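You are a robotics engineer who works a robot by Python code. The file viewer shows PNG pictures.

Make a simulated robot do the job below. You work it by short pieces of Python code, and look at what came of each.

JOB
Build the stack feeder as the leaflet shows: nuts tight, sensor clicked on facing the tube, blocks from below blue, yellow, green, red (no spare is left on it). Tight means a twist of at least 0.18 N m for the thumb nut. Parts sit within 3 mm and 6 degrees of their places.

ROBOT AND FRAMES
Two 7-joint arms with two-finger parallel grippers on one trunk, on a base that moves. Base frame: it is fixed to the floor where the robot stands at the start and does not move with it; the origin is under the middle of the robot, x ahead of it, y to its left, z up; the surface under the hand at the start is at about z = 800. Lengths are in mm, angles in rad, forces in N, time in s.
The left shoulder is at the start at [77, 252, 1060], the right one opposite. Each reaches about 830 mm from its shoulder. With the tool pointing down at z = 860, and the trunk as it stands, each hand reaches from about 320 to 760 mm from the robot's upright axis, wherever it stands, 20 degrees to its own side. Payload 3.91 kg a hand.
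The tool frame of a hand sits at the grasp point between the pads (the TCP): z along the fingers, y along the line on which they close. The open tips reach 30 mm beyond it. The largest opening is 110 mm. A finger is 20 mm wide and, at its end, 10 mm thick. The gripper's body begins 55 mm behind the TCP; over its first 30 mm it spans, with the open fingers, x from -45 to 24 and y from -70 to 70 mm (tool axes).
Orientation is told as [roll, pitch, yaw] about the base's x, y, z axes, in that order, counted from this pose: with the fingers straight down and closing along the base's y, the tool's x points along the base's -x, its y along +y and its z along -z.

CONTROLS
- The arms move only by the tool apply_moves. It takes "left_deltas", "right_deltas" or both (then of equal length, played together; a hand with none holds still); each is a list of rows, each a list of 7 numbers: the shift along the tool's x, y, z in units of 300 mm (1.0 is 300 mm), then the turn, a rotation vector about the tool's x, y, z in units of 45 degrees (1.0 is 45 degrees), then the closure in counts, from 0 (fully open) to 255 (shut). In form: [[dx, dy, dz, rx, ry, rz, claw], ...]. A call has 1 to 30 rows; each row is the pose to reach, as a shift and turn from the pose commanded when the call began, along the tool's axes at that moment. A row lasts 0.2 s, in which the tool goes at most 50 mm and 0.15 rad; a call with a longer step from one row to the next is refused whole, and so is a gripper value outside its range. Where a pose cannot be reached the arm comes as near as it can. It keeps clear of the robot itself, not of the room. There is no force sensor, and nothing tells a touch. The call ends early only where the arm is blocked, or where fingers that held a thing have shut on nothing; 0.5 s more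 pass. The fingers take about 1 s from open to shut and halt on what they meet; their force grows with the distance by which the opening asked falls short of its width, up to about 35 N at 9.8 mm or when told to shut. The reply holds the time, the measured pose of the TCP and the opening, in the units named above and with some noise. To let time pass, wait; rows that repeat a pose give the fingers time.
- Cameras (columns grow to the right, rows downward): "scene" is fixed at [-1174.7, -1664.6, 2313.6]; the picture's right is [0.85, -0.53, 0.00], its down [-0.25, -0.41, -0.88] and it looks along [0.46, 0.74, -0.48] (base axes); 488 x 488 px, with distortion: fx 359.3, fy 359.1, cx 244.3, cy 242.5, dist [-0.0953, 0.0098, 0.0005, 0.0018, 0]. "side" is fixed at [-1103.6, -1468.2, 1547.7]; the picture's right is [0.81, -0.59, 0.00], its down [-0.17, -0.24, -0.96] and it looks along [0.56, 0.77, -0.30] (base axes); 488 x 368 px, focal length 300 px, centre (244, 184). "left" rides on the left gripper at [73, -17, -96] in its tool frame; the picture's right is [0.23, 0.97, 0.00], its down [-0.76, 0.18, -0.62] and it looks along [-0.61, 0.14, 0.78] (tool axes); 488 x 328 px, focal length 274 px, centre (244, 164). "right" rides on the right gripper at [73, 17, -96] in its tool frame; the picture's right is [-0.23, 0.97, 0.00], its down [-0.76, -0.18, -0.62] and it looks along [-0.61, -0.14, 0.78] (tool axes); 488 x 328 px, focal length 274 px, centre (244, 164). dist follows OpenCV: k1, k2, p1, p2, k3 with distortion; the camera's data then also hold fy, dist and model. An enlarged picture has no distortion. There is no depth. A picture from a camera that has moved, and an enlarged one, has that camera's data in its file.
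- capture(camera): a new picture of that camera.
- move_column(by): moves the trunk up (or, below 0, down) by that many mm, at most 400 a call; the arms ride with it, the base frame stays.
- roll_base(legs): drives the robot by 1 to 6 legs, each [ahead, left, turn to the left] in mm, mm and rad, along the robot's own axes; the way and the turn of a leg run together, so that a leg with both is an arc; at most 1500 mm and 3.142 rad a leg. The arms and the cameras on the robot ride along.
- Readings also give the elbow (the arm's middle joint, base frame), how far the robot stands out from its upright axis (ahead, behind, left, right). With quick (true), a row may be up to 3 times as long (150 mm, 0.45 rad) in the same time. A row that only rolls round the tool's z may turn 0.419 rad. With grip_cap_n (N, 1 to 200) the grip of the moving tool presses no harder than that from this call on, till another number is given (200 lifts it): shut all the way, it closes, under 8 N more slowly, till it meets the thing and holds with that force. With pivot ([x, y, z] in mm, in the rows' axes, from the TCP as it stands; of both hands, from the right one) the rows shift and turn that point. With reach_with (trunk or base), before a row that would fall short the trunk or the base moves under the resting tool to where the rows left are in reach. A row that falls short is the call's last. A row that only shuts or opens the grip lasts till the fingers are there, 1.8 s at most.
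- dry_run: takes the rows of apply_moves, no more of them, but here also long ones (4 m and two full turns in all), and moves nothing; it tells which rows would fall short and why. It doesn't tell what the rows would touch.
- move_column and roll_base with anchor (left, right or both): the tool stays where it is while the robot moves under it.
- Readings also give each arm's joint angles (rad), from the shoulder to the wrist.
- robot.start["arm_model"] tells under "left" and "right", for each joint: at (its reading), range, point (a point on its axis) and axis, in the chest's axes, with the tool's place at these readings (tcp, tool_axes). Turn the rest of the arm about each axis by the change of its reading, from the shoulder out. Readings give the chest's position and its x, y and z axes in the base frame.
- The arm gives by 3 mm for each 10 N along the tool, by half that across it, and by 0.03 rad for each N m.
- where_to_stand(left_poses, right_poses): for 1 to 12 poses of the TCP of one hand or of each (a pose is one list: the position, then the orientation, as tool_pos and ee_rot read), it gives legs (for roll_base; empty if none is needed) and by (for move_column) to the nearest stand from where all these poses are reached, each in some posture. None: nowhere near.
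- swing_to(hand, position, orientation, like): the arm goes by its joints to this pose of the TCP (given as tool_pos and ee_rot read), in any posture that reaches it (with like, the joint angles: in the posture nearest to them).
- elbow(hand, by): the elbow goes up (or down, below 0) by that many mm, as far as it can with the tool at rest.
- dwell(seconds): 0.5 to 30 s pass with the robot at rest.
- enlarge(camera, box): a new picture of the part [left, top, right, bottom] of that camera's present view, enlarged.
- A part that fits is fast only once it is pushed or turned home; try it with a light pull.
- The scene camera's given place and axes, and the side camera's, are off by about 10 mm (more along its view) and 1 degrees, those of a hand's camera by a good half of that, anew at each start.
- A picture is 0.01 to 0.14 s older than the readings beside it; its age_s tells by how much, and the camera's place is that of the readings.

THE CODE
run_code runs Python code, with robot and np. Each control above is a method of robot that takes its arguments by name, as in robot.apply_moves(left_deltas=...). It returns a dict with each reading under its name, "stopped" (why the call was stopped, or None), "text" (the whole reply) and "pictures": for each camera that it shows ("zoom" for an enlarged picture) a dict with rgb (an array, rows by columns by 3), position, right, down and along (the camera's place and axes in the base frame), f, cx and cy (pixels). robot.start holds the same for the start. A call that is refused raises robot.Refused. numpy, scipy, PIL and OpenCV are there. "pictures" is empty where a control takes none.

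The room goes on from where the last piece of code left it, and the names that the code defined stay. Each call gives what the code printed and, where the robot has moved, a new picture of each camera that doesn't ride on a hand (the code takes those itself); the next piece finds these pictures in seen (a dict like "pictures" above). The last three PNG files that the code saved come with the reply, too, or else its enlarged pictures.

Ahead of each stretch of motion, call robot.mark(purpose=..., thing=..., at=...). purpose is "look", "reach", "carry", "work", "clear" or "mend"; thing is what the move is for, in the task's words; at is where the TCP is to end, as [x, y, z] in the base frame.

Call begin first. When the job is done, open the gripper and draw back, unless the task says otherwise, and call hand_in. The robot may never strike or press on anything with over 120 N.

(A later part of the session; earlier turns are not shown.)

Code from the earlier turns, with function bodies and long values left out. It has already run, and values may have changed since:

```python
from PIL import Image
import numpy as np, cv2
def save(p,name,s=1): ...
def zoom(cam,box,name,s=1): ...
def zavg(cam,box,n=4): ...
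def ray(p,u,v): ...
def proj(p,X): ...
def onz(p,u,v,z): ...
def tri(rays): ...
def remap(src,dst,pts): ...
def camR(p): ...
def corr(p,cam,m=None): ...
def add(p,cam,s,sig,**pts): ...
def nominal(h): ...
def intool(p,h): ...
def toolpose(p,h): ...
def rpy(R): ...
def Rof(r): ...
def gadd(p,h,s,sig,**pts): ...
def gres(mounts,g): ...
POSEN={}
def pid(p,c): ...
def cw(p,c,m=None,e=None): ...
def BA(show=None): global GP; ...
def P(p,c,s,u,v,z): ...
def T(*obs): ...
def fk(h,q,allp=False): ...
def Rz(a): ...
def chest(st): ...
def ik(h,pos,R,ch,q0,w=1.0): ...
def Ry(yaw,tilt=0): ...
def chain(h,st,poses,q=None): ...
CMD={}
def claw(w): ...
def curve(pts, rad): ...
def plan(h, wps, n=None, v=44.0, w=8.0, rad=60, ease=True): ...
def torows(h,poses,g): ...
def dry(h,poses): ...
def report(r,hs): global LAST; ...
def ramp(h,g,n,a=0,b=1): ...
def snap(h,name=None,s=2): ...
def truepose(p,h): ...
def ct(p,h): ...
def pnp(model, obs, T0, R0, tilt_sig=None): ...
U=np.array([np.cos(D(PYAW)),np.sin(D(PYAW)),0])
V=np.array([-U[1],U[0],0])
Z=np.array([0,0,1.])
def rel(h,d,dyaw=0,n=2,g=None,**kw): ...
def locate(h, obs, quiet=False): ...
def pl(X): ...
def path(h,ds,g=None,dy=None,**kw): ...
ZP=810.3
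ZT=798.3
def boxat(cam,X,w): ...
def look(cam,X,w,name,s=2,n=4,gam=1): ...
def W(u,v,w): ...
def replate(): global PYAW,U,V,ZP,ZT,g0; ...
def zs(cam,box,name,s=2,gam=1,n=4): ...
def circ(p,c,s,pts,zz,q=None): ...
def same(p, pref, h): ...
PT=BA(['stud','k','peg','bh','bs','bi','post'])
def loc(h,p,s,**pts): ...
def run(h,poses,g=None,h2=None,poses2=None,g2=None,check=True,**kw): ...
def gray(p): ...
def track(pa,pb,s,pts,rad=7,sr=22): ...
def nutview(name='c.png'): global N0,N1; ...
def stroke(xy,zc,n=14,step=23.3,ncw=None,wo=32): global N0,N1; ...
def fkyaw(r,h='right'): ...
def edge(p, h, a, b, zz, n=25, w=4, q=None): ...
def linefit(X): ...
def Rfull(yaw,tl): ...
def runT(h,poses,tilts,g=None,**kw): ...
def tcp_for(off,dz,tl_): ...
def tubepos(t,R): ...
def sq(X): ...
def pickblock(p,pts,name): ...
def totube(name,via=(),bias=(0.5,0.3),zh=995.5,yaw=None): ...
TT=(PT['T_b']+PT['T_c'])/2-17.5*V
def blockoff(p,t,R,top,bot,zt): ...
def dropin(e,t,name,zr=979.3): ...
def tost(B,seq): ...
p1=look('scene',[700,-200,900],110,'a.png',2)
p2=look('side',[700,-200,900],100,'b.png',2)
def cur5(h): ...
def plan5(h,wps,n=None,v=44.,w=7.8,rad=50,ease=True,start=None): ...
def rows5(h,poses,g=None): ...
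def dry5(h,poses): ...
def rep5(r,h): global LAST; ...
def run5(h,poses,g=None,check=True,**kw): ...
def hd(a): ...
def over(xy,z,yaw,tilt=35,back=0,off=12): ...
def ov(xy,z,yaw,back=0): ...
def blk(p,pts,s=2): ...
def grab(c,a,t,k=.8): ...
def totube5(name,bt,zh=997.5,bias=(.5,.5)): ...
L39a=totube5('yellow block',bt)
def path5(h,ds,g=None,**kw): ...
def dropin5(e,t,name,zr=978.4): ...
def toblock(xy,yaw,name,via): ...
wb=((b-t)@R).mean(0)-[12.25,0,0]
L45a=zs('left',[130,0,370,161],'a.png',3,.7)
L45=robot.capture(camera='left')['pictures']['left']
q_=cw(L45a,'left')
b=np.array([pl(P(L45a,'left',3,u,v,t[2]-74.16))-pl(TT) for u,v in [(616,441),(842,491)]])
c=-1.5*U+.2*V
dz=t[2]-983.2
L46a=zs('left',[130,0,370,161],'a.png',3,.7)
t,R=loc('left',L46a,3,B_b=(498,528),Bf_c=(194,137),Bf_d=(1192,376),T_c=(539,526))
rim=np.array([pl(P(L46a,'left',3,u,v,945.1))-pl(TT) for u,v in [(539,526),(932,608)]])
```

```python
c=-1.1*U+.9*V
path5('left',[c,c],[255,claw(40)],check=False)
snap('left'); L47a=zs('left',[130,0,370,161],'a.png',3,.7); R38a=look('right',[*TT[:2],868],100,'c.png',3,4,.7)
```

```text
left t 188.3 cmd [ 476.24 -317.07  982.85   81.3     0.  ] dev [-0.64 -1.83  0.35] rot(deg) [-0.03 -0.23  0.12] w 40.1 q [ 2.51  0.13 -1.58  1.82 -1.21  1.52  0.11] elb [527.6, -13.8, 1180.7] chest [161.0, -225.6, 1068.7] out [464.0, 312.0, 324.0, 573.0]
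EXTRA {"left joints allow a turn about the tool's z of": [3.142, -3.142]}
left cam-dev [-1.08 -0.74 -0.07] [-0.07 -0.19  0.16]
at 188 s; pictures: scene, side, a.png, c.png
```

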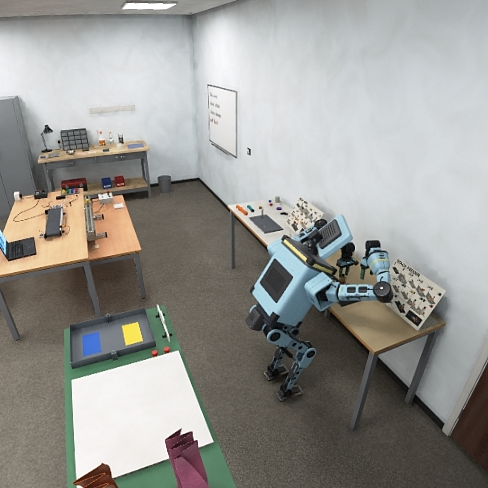

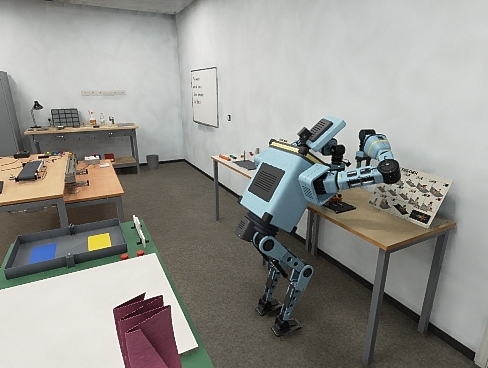

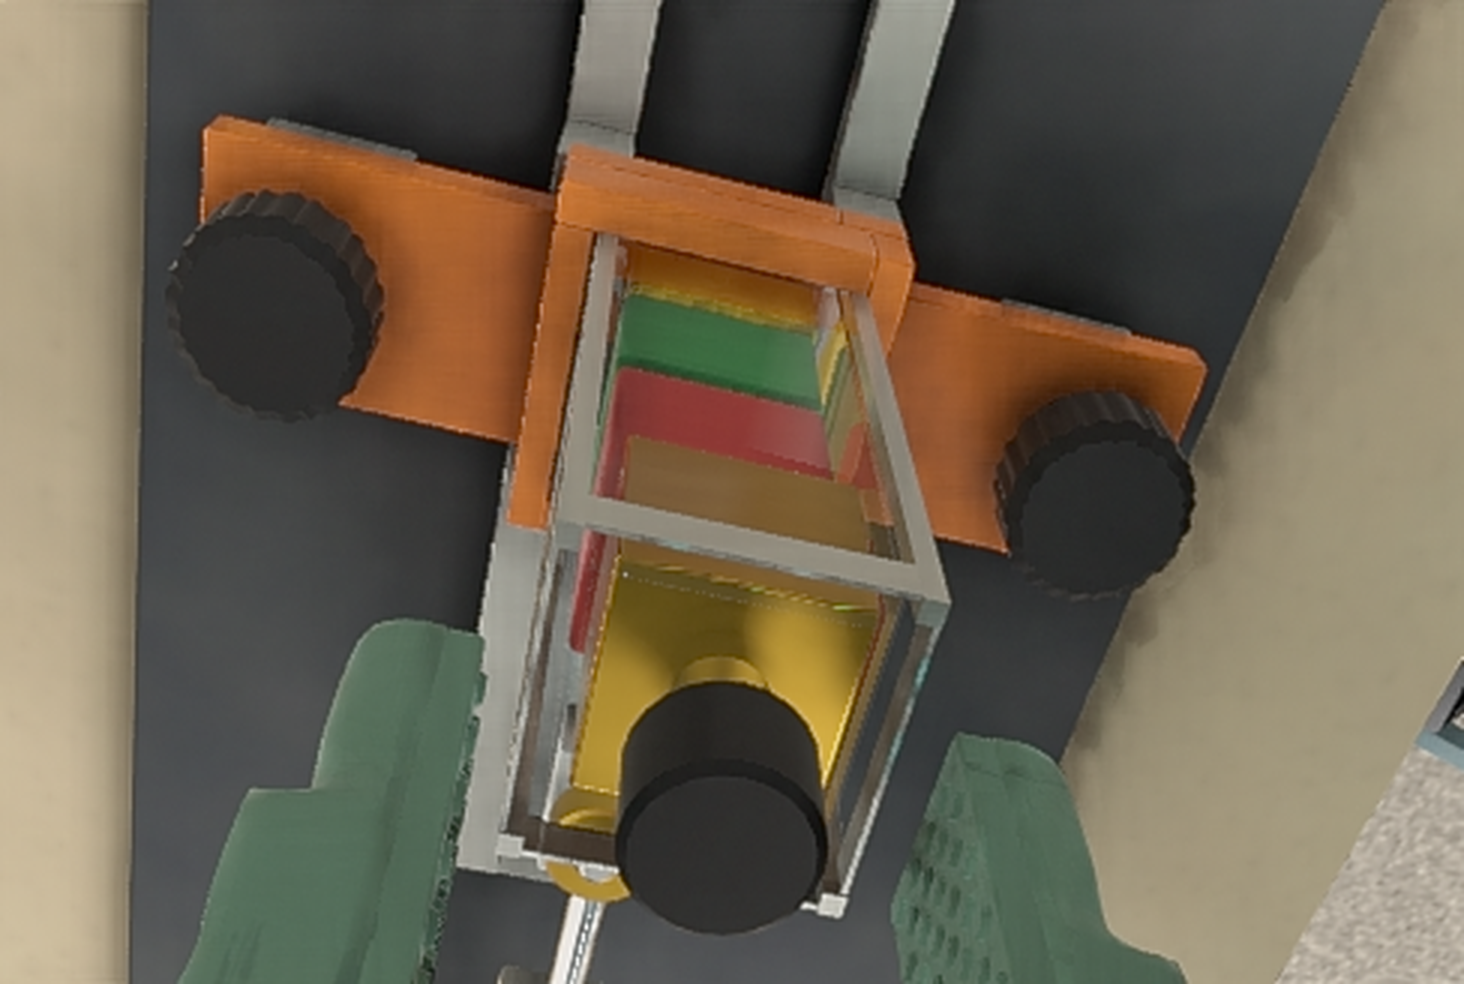

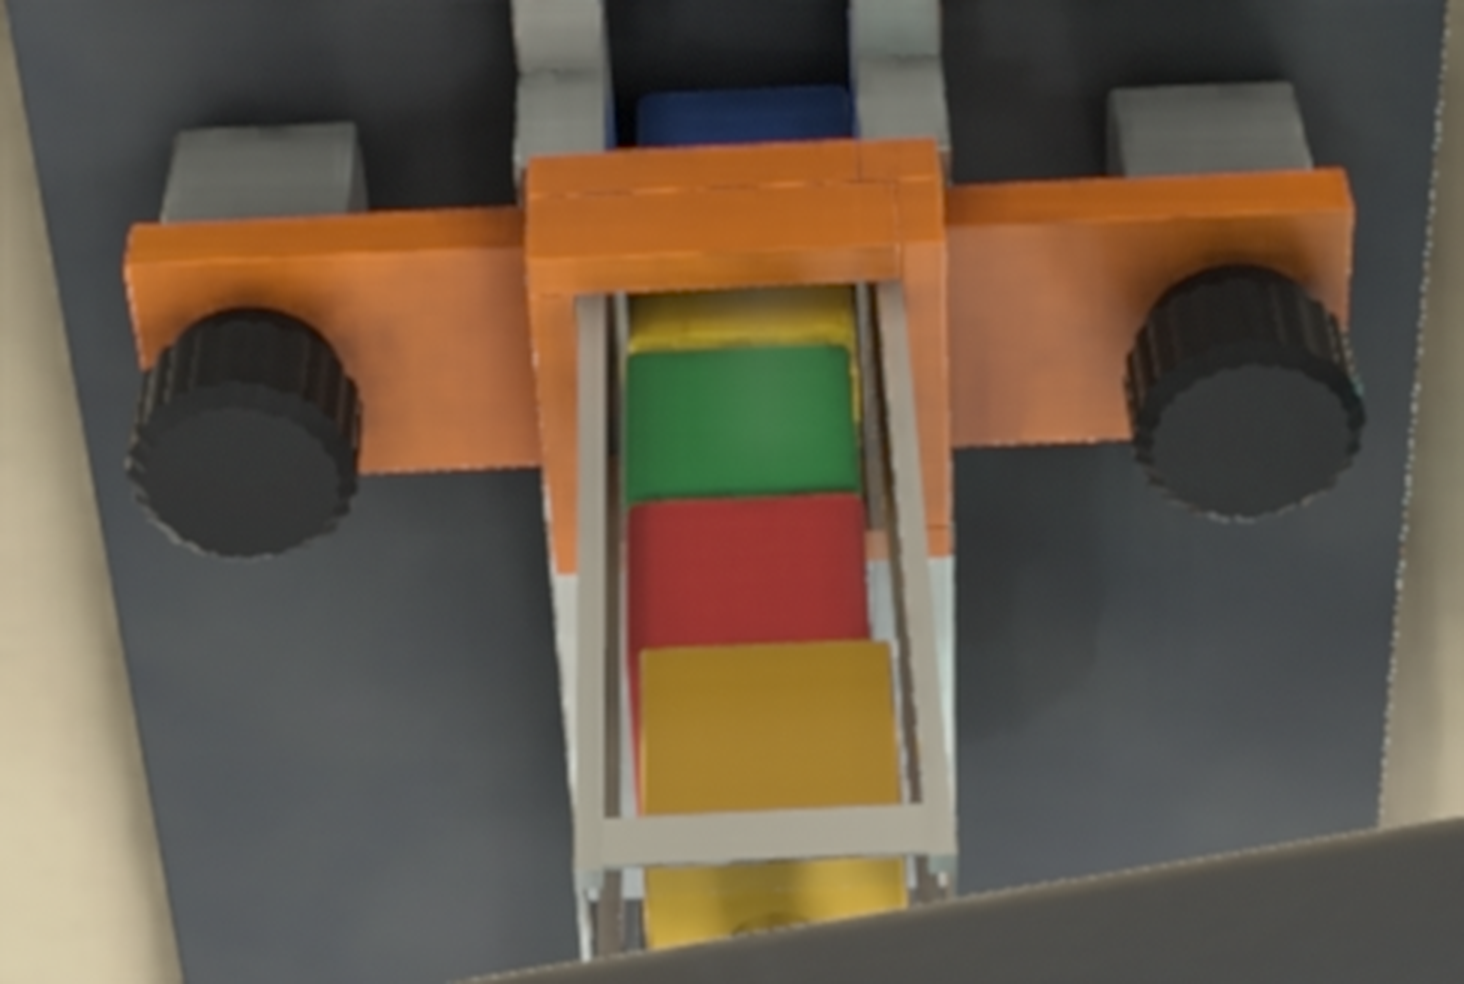

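```python
S0=(PT['studF']+PT['studN'])/2
t,R=loc('left',L47a,3,B_b=(510,523),B_c=(557,221),B_d=(908,304),Bf_c=(203,130),Bf_d=(1206,371))
f=lambda X:(pl(X)-pl(S0))[:2]
c,a,s=sq([P(L47a,'left',3,u,v,945.1) for u,v in [(555,519),(951,602),(842,917),(497,853)]]); print('rim',f(c),a,s)
w3=[P(L47a,'left',3,u,v,938.7) for u,v in [(616,558),(878,611),(573,786)]]; print('wtop',[f(x) for x in w3],f((w3[1]+w3[2])/2))
print('wbot',[f(P(L47a,'left',3,u,v,909.2)) for u,v in [(631,436),(860,487)]])
print('knob',f(P(L47a,'left',3,722,855,964.7)))
t,R=loc('right',R38a,3,B_b=(556,573),B_a=(950,555),B_c=(529,297),B_d=(945,280),Bf_c=(126,269),Bf_d=(1355,211))
for n,z_,pts in [('blue',ZP,[(637,93),(850,85)]),('green',ZP+49.2,[(626,353),(852,344)]),('red',ZP+73.8,[(628,503),(864,493)]),('weight',ZP+98.4,[(642,650),(888,641)]),('rim',945.1,[(578,870),(955,853)])]:
    b=np.array([f(P(R38a,'right',3,u,v,z_)) for u,v in pts]); w_=np.linalg.norm(b[0]-b[1]); print(n,b.mean(0)-[w_/2,0],w_,np.degrees(np.arctan2(*(b[0]-b[1]))))
```

```text
located [ 474.34 -320.29  983.29] [-0.2  -0.03 81.53] dev [-1.9  -3.22  0.44] e [-0.82 -2.49  0.5 ] res 11.44
rim [ 2.97 -1.09] 81.79865222446696 35.33718036027725
wtop [array([15.2 , 10.73]), array([ 15.67, -13.98]), array([-9.56, 10.1 ])] [ 3.05 -1.94]
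wbot [array([15.39, 10.39]), array([ 15.6 , -14.48])]
knob [ 2.99 -1.96]
located [ 447.04 -523.21 1101.85] [ 0.18 -0.15 91.72] dev [ 2.04 -3.21  1.85] e [ 0.97 -2.06  0.76] res 13.86
blue [ 1.9  -1.36] 25.423270508642823 0.29949200024798756
green [1.43 0.06] 24.846185579431797 0.02754779951333074
red [ 0.69 -0.23] 24.846571938583725 -0.2355033169185877
weight [ 2.13 -1.72] 24.659458205457252 0.12921495889398021
rim [ 2.81 -1.24] 34.83753688555787 -0.6661008114993409
at 188 s; pictures: none, as the robot has not moved
```

```python
POSEN.pop(pid(L47a,'left')); POSEN.pop(pid(R38a,'right'))
for k,uv in dict(B_b=(556,573),B_a=(950,555),B_c=(529,297),B_d=(945,280),Bf_c=(126,269),Bf_d=(1355,211)).items(): print(k,proj(cw(R38a,'right'),PT[k])*3-uv,f(PT[k]))
for k,uv in dict(B_b=(510,523),B_c=(557,221),B_d=(908,304),Bf_c=(203,130),Bf_d=(1206,371)).items(): print(k,proj(cw(L47a,'left'),PT[k])*3-uv)
R38b=zs('right',[180,70,312,159],'a.png',3,.7)
for k in ['peg','sC','sD','lFi','lFo','lNi','lNo','cC','cD']: print(k,proj(cw(R38b,'right'),PT[k])*3)
```

```text
B_b [-15.62  14.81] [-22.22  22.6 ]
B_a [-14.44  14.89] [-21.87 -23.11]
B_c [-18.66 -20.99] [22.87 22.83]
B_d [-13.21 -25.13] [ 23.41 -22.97]
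Bf_c [-15.44  10.89] [15.73 68.71]
Bf_d [-16.17  11.01] [ 16.77 -68.93]
B_b [ 0.22 -1.41]
B_c [  9.16 -39.09]
B_d [ 13.21 -37.78]
Bf_c [ 6.07 -1.25]
Bf_d [ 7.17 -1.93]
peg [723.76 436.22]
sC [1256.28  184.42]
sD [176.3  236.28]
lFi [631.44 570.9 ]
lFo [561.66 574.22]
lNi [828.38 561.93]
lNo [899.05 558.17]
cC [1336.4   100.44]
cD [ 87.05 162.42]
at 188 s; pictures: a.png
```

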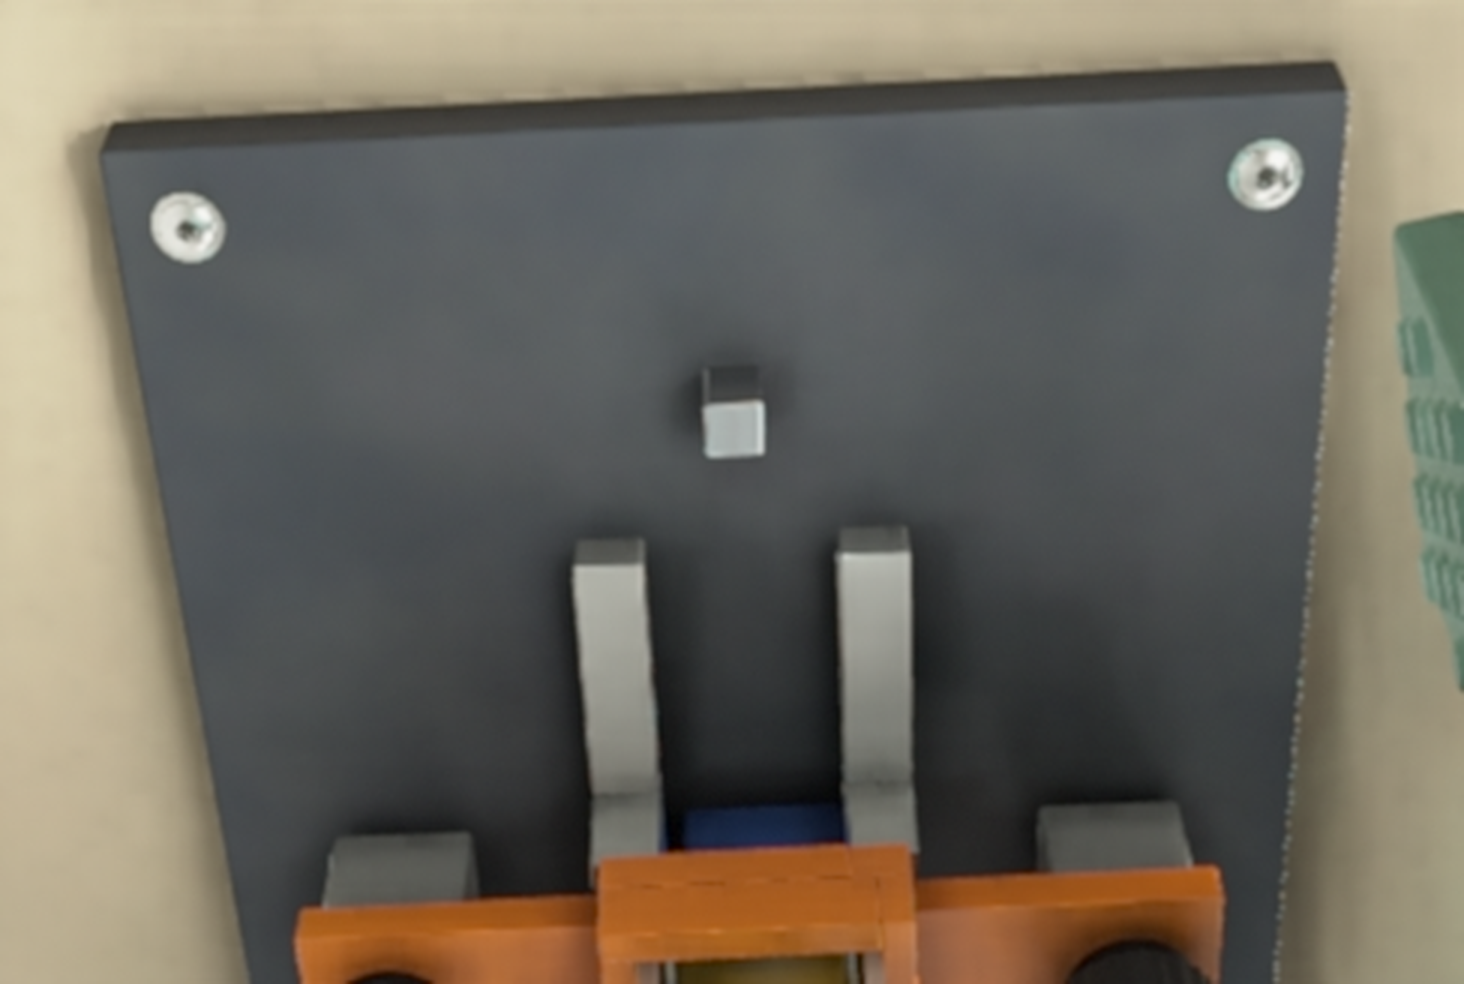

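```python
tpR=dict(peg=(734,429),sC=(1266,176),sD=(188,229),lFi=(645,563),lFo=(573,566),lNi=(838,553),lNo=(910,550),cC=(1348,90),cD=(101,155))
t,R=locate('right',[(R38b,3,k,*uv) for k,uv in tpR.items()]+[(R38a,3,k,*uv) for k,uv in dict(B_b=(556,573),B_a=(950,555),Bf_c=(126,269),Bf_d=(1355,211)).items()])
for n,z_,pts in [('blue',ZP,[(637,93),(850,85)]),('green',ZP+49.2,[(626,353),(852,344)]),('red',ZP+73.8,[(628,503),(864,493)]),('weight',ZP+98.4,[(642,650),(888,641)]),('rim',945.1,[(578,870),(955,853)])]:
    b=np.array([f(P(R38a,'right',3,u,v,z_)) for u,v in pts]); w_=np.linalg.norm(b[0]-b[1]); print(n,b.mean(0)-[w_/2,0],w_,np.degrees(np.arctan2(*(b[0]-b[1]))))
t,R=loc('left',L47a,3,B_b=(510,523),Bf_c=(203,130),Bf_d=(1206,371))
c,a,s=sq([P(L47a,'left',3,u,v,945.1) for u,v in [(555,519),(951,602),(842,917),(497,853)]]); print('rim',f(c),a,s)
w3=[P(L47a,'left',3,u,v,938.7) for u,v in [(616,558),(878,611),(573,786)]]; print('wtop',[f(x) for x in w3],f((w3[1]+w3[2])/2))
print('wbot',[f(P(L47a,'left',3,u,v,909.2)) for u,v in [(631,436),(860,487)]])
print('knob',f(P(L47a,'left',3,722,855,964.7)))
```

```text
located [ 447.35 -521.11 1102.28] [ 0.22 -0.04 91.68] dev [ 2.35 -1.11  2.28] e [1.28 0.05 1.19] res 1.47
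blue [ 0.34 -1.36] 25.425533814462824 0.34765089822574685
green [-0.23  0.08] 24.848493830456185 0.07794487587774457
red [-1.03 -0.2 ] 24.84891362952621 -0.1834913535447839
weight [ 0.35 -1.69] 24.662329523403745 0.18180868659400984
rim [ 0.95 -1.19] 34.84348138661481 -0.6099672690295903
located [ 474.64 -318.1   982.99] [-0.18  0.05 81.46] dev [-1.6  -1.03  0.14] e [-0.52 -0.3   0.21] res 2.11
rim [ 0.98 -1.1 ] 81.71200547581039 35.2472948100109
wtop [array([13.2 , 10.67]), array([ 13.62, -13.99]), array([-11.49,  10.07])] [ 1.06 -1.96]
wbot [array([13.4 , 10.32]), array([ 13.57, -14.51])]
knob [ 1.   -1.96]
at 188 s; pictures: none, as the robot has not moved
```

```python
Sc=np.array([787.8,151.8])
robot.mark(purpose='reach',thing='sensor',at=[787.8,151.8,843.])
ps=plan5('left',[cur5('left')+[0,0,45,0,0],[*Sc,925,58.5,0],[*Sc,886,58.5,0]],rad=24)
print(ps); run5('left',ps,ramp('left',claw(44),len(ps)))
L48=snap('left','a.png',2); L48a=look('left',[*Sc,820],150,'b.png',2,4,.6)
```

```text
[[ 476.25 -317.06 1004.12   81.3     0.  ]
 [ 492.48 -292.64 1022.49   80.11    0.  ]
 [ 515.63 -257.79 1014.85   78.42    0.  ]
 [ 538.79 -222.94 1007.2    76.72    0.  ]
 [ 561.95 -188.09  999.56   75.03    0.  ]
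 [ 585.1  -153.24  991.91   73.33    0.  ]
 [ 608.26 -118.4   984.27   71.64    0.  ]
 [ 631.41  -83.55  976.63   69.94    0.  ]
 [ 654.57  -48.7   968.98   68.25    0.  ]
 [ 677.73  -13.85  961.34   66.56    0.  ]
 [ 700.88   21.    953.69   64.86    0.  ]
 [ 724.04   55.84  946.05   63.17    0.  ]
 [ 747.19   90.69  938.4    61.47    0.  ]
 [ 770.35  125.54  930.76   59.78    0.  ]
 [ 787.52  151.38  907.24   58.52    0.  ]
 [ 787.8   151.8   886.     58.5     0.  ]]
left t 191.9 cmd [787.8 151.8 886.   58.5   0. ] dev [-0.4 -2.7  0.7] rot(deg) [ 0.1  -0.06  0.17] w 43.5 q [ 2.24  0.87 -1.69  1.03 -1.49  1.56 -1.8 ] elb [484.4, 215.8, 1075.6] chest [160.9, -225.7, 1068.2] out [684.0, 312.0, 553.0, 573.0]
EXTRA {"left joints allow a turn about the tool's z of": [1.047, -4.712]}
left cam-dev [-0.13 -2.85 -0.72] [ 0.04 -0.08  0.17]
at 192 s; pictures: scene, side, a.png, b.png
```

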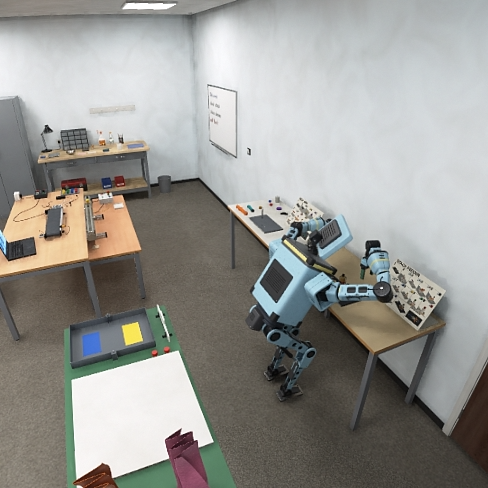

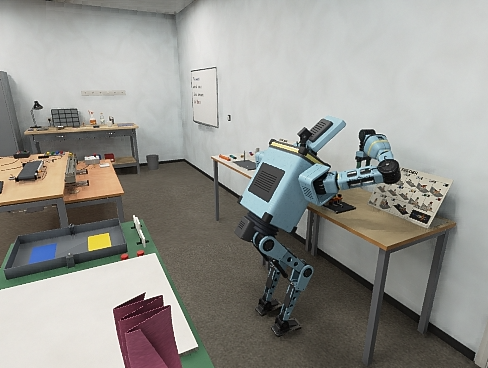

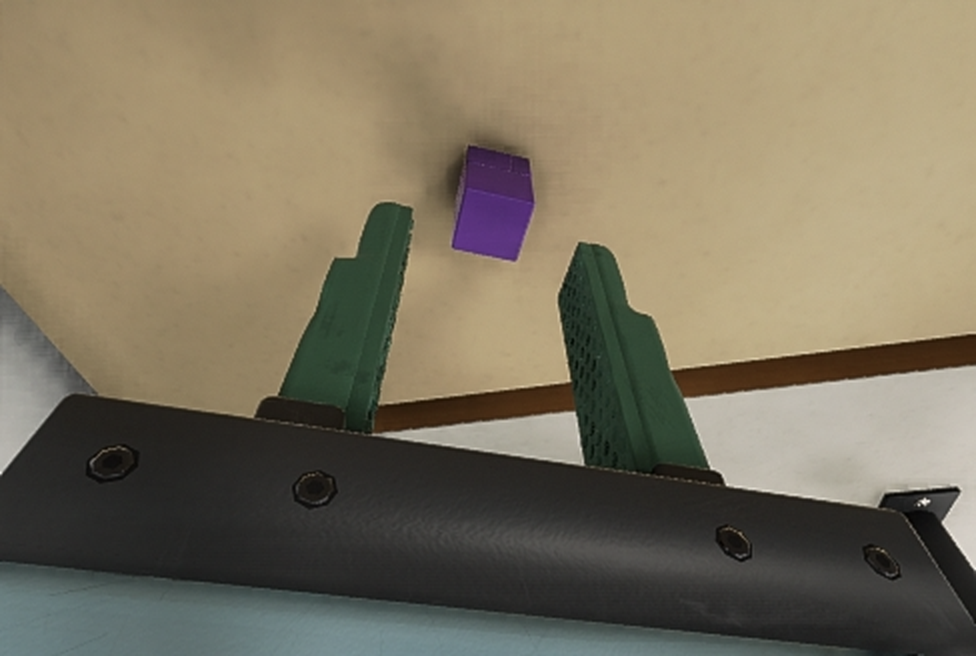

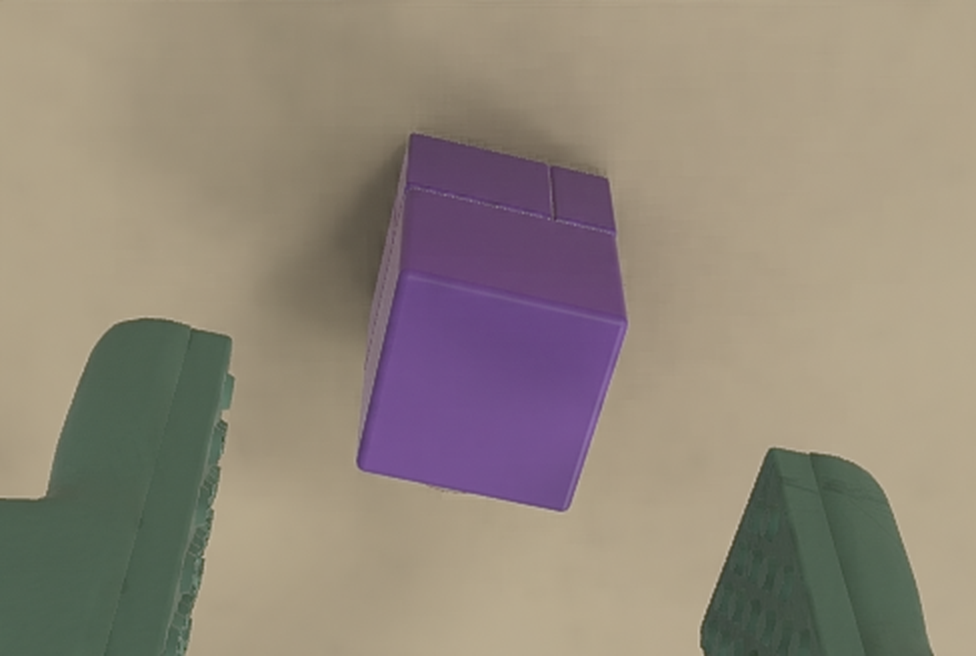

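```python
L48b=look('left',[*Sc,820],96,'a.png',3,6,.6)
t,R=toolpose(L48a,'left'); print(t)
b=[P(L48a,'left',2,u,v,ZT) for u,v in [(410,132),(551,164),(609,177)]]; print(b,np.linalg.norm(b[0]-b[2]),np.linalg.norm(b[1]-b[2]),np.degrees(np.arctan2(*(b[0]-b[2])[1::-1])))
for zt in (830,832,834):
    X=[P(L48a,'left',2,u,v,zt) for u,v in [(401,267),(629,320),(567,513),(356,467)]]; print(zt,sq(X),X[:2],[np.linalg.norm(X[i]-X[i-1]).round(2) for i in range(4)])
X=[P(R38b,'right',3,u,v,822.14) for u,v in [(703,403),(765,400),(767,455),(705,458)]]; print('peg',sq(X))
X=[P(L39a,'left',3,u,v,822.14) for u,v in [(641,201),(680,208),(675,248),(636,240)]]; print('peg',sq(X))
```

```text
[787.67 148.95 885.28]
[array([791.86, 137.92, 798.8 ]), array([778.78, 145.95, 798.8 ]), array([773.31, 149.29, 798.8 ])] 21.7545978114507 6.410474554471144 -31.529404555583092
830 (array([788.56, 153.81, 830.  ]), np.float64(57.671781018911716), np.float64(21.911075259897704)) [array([792.  , 138.61, 830.  ]), array([773.51, 150.41, 830.  ])] [np.float64(21.87), np.float64(21.93), np.float64(21.96), np.float64(21.88)]
832 (array([788.22, 152.76, 832.  ]), np.float64(57.67178101891172), np.float64(21.625893775155934)) [array([791.61, 137.76, 832.  ]), array([773.37, 149.41, 832.  ])] [np.float64(21.59), np.float64(21.65), np.float64(21.68), np.float64(21.59)]
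834 (array([787.88, 151.71, 834.  ]), np.float64(57.67178101891166), np.float64(21.340712290414157)) [array([791.23, 136.91, 834.  ]), array([773.22, 148.4 , 834.  ])] [np.float64(21.3), np.float64(21.36), np.float64(21.39), np.float64(21.31)]
peg (array([ 461.99, -401.19,  822.14]), np.float64(80.92869861806412), np.float64(8.611620608875736))
peg (array([ 461.73, -401.35,  822.14]), np.float64(83.308976539989), np.float64(8.560004696865386))
at 192 s; pictures: a.png
```

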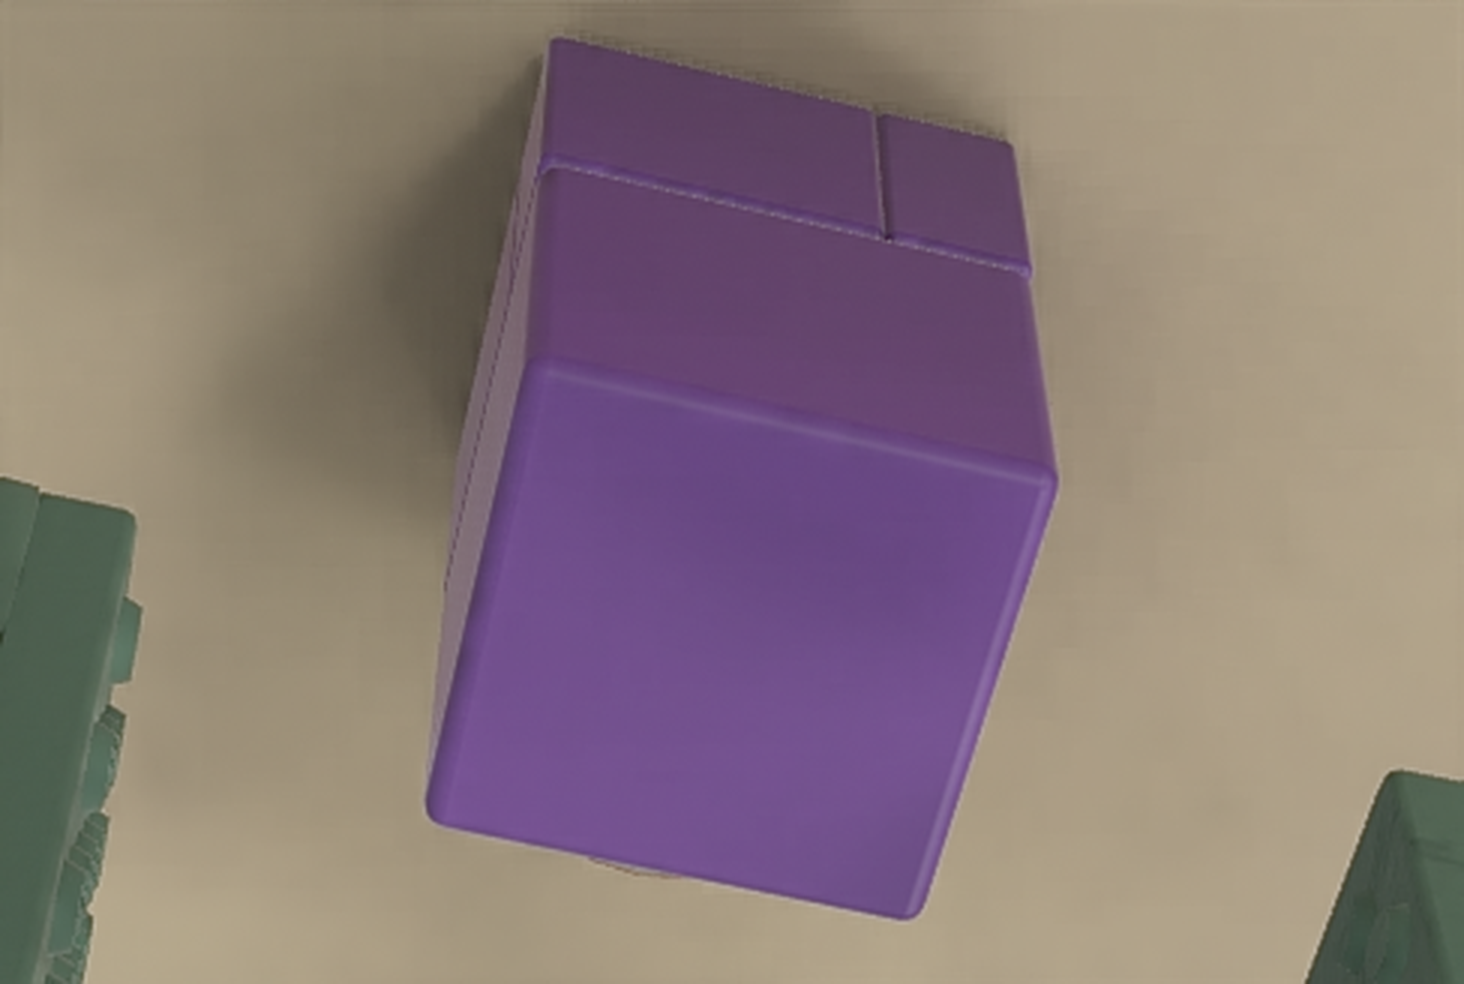

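```python
e=np.array([788.15,152.7])-t[:2]
ps=plan5('left',[np.r_[CMD['left'][0][:2]+.9*e,843.5,57.7,0]],n=3)
run5('left',np.r_[ps,ps[-1:]],[claw(36)]*len(ps)+[255],grip_cap_n=200)
snap('left'); SB=[190,100,310,181]; G6=zs('left',SB,'a.png',3,.6,6)
```

```text
left t 193.4 cmd [788.23 155.17 843.5   57.7    0.  ] dev [-1.03 -1.17 -1.6 ] rot(deg) [ 0.13 -0.01 -0.  ] w 21.4 q [ 2.16  0.87 -1.7   1.03 -1.51  1.48 -1.83] elb [485.2, 219.0, 1059.0] chest [161.0, -225.7, 1068.2] out [683.0, 312.0, 555.0, 573.0]
EXTRA {"left joints allow a turn about the tool's z of": [1.047, -4.712]}
left cam-dev [-0.79 -0.45 -0.58] [ 0.1  -0.01 -0.08]
at 193 s; pictures: scene, side, a.png
```

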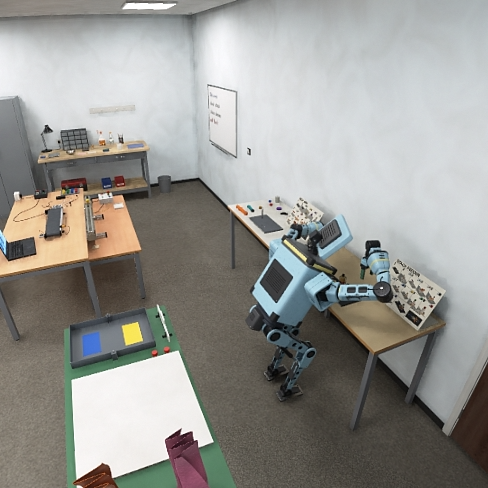

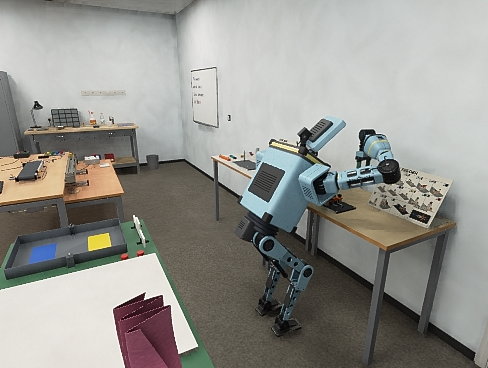

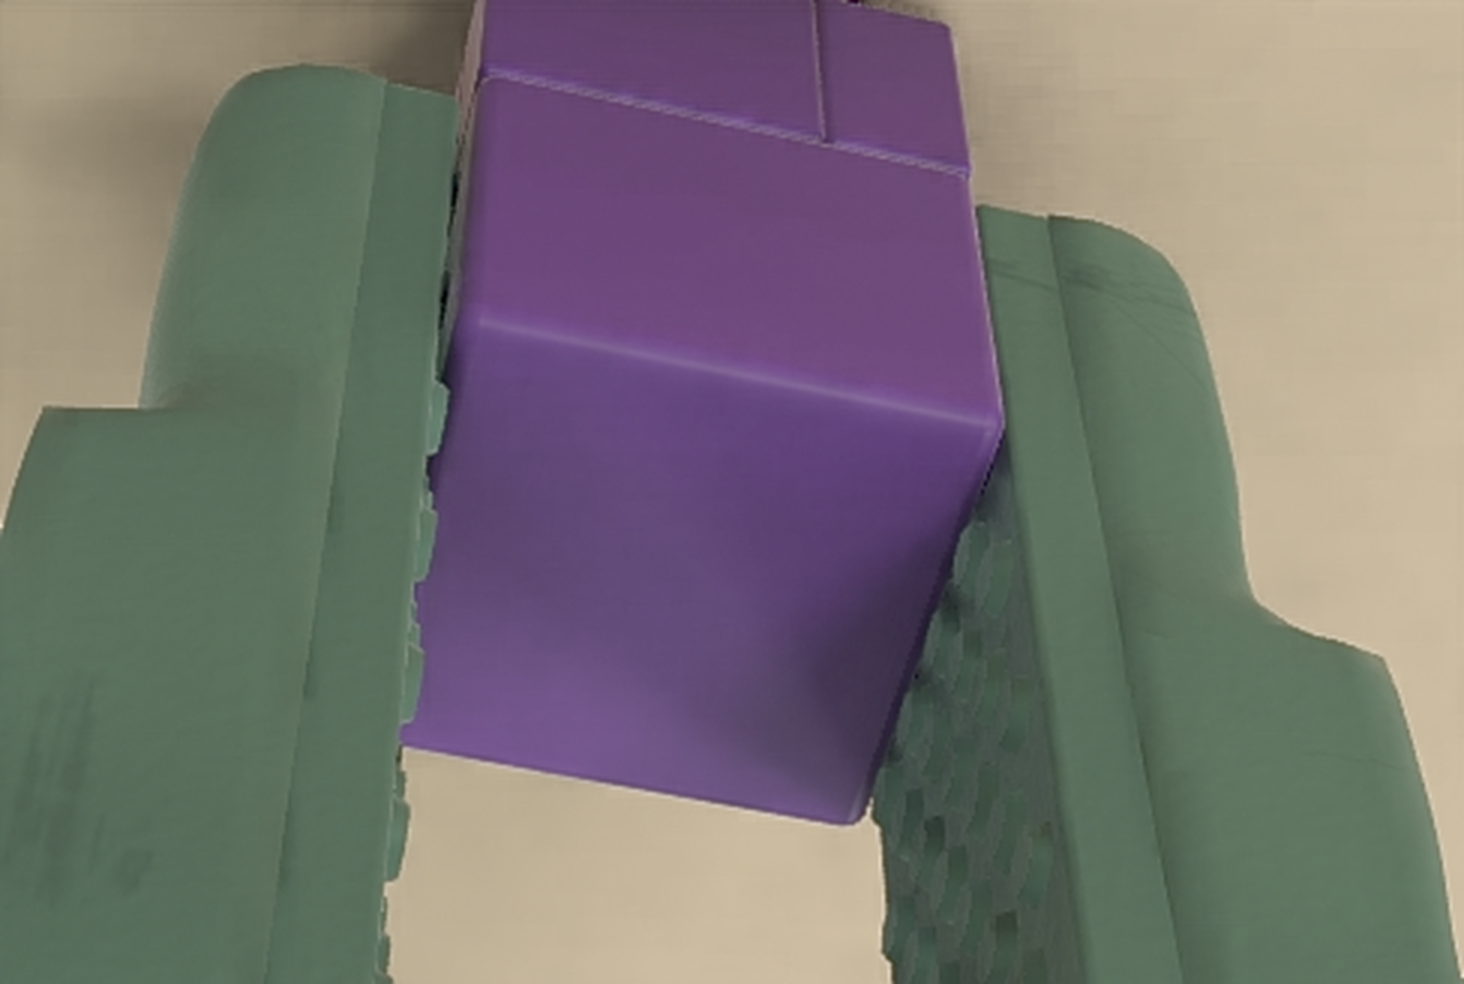

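```python
SB=[185,85,315,172]; G6=zs('left',SB,'a.png',3,.6,6)
from PIL import ImageDraw
ims=[]
for p,c,bx in ((p1,'scene',(300,270,560,620)),(p2,'side',(330,0,590,350))):
    im=Image.fromarray((255*(p['rgb']/255)**.55).astype(np.uint8)).resize((p['rgb'].shape[1]*4,p['rgb'].shape[0]*4),Image.LANCZOS); d=ImageDraw.Draw(im)
    for x_,col in ((-45,'red'),(-62,'yellow')):
        X=[np.array([474.9,-317.9,979.8])+Ry(171.3)@np.array([x_,y_,z_]) for y_,z_ in ((-15,-55),(15,-55),(15,-110),(-15,-110),(-15,-55))]
        d.line([tuple(4*proj(cw(p,c),x)) for x in X],fill=col)
    ims.append(np.array(im.crop(tuple(2*np.array(bx)))))
save({'rgb':np.concatenate(ims,1)},'b.png',1.3)
```

```text
at 193 s; pictures: a.png, b.png
```

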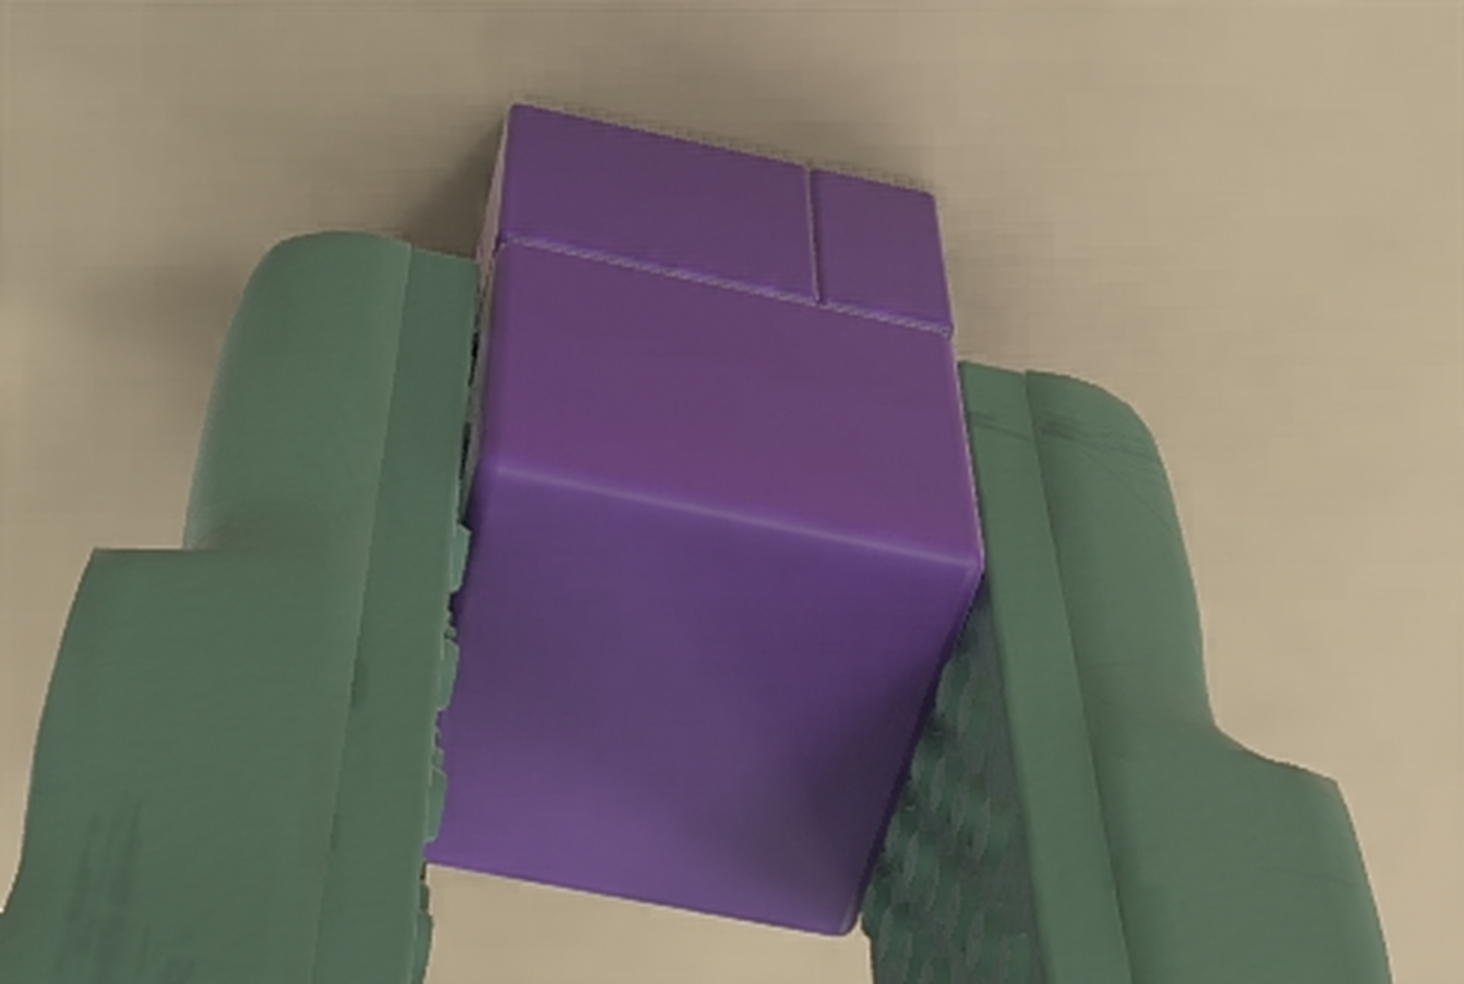

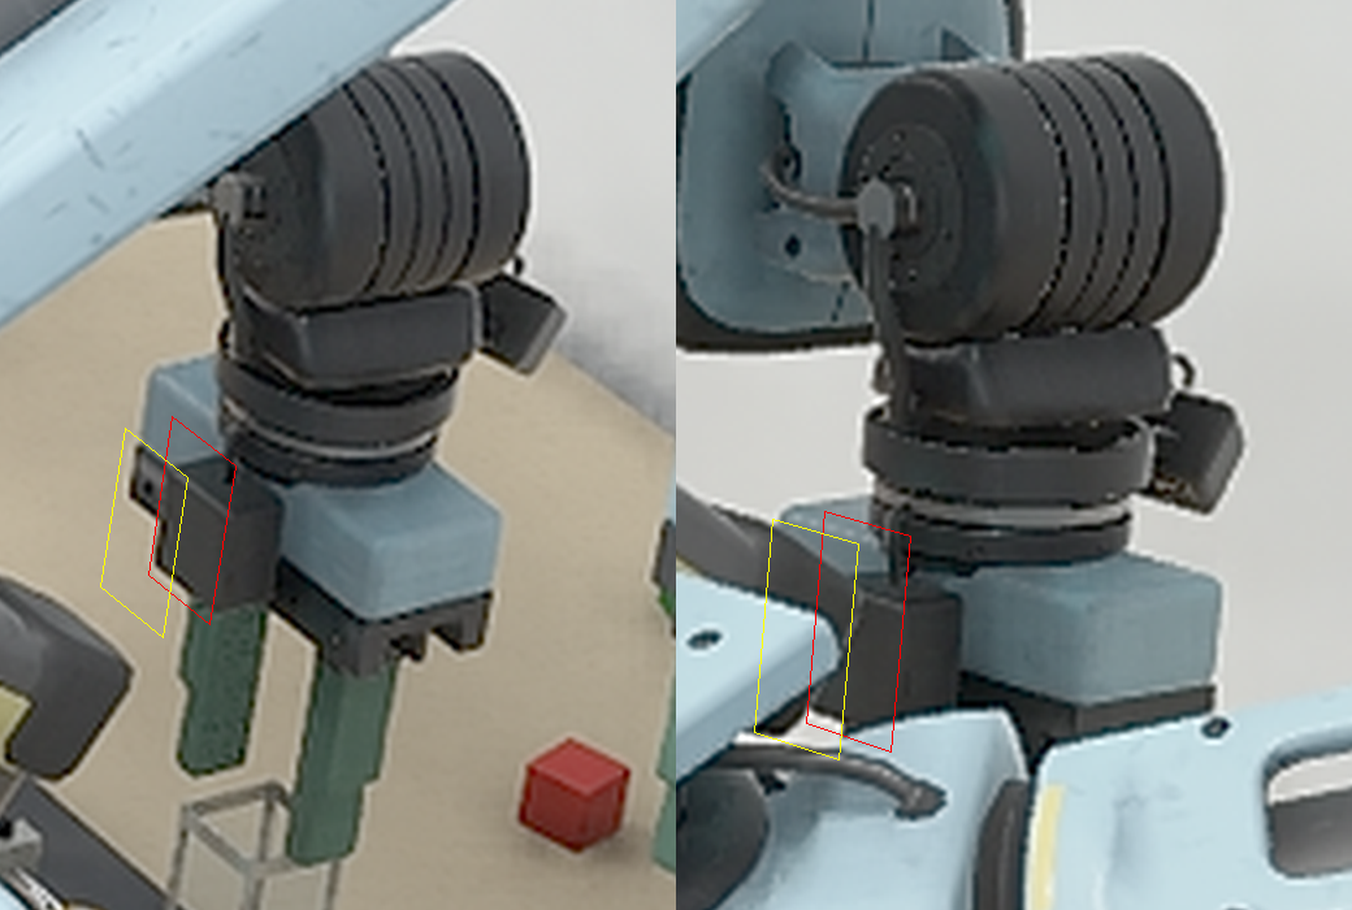

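```python
qt=ct(G6,'left'); zb=43.7
b=np.array([onz(qt,u/3,v/3,zb) for u,v in [(512,100),(934,192)]]); tq=np.array([onz(qt,u/3,v/3,zb-32.6) for u,v in [(483,463),(985,562),(856,939)]])
print(b,np.linalg.norm(b[0]-b[1]),tq,np.linalg.norm(tq[0]-tq[1]),np.linalg.norm(tq[2]-tq[1]))
sb=b.mean(0)-[10.85,0,0]; print(sb)
PG=PT['peg'].copy(); YS=81.1
tg=(PG-Ry(YS)@sb)[:2]+[0.3,.8]; zh=PG[2]+zb+3.5
robot.mark(purpose='carry',thing='sensor',at=[float(tg[0]),float(tg[1]),855.])
p0=CMD['left'][0]; c1=PG+8*U+165*V; c2=PG+3*U
ps=plan5('left',[[*p0[:2],900,57.7,0],[*c1[:2],920,YS,0],[*c2[:2],zh+22,YS,0],[*tg,zh+3,YS,0]],rad=50,v=42); ps=np.r_[ps,[[*tg,zh,YS,0]]]
print(np.array([np.r_[pl(p[:3])-pl(TT),p[3]] for p in ps]))
run5('left',ps); L49=snap('left','b.png',2); SB2=[120,0,380,175]; L49a=zs('left',SB2,'a.png',3,.6); R39=zs('right',[180,70,312,159],'c.png',3,.7)
```

```text
[[ 11.4  -10.79  43.7 ]
 [ 11.24  10.8   43.7 ]] 21.594532942264806 [[ 10.63 -10.57  11.1 ]
 [ 10.55  10.97  11.1 ]
 [-10.77  11.06  11.1 ]] 21.539298935564947 21.32009495325006
[ 0.47  0.   43.7 ]
[[-515.81  236.35  -81.21   57.71]
 [-494.64  233.86  -49.15   58.52]
 [-454.86  229.19  -43.09   60.05]
 [-414.36  224.43  -41.76   61.61]
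 [-373.86  219.67  -40.43   63.17]
 [-333.36  214.91  -39.09   64.73]
 [-292.86  210.16  -37.76   66.28]
 [-252.36  205.4   -36.43   67.84]
 [-211.86  200.64  -35.1    69.4 ]
 [-171.36  195.88  -33.77   70.96]
 [-130.86  191.12  -32.44   72.52]
 [ -90.36  186.36  -31.1    74.07]
 [ -49.86  181.6   -29.77   75.63]
 [  -9.36  176.84  -28.44   77.19]
 [  31.14  172.08  -27.11   78.75]
 [  70.19  161.81  -26.81   80.26]
 [  90.13  128.25  -31.52   81.06]
 [  89.95   88.08  -38.44   81.1 ]
 [  88.73   47.91  -45.44   81.1 ]
 [  86.55    8.9   -56.64   81.1 ]
 [  82.97    0.08  -72.76   81.1 ]
 [  82.97    0.08  -75.76   81.1 ]]
left t 198.3 cmd [ 462.28 -400.15  869.34   81.1     0.  ] dev [0.22 0.45 0.06] rot(deg) [-0.11  0.02 -0.08] w 21.4 q [ 2.23 -0.12 -1.65  1.61 -1.48  1.47  0.15] elb [524.5, -98.9, 1088.5] chest [160.9, -225.7, 1068.3] out [467.0, 312.0, 313.0, 573.0]
EXTRA {"left joints allow a turn about the tool's z of": [3.142, -2.793]}
left cam-dev [ 0.38  0.43 -0.42] [-0.22 -0.01  0.04]
at 198 s; pictures: scene, side, b.png, a.png, c.png
```

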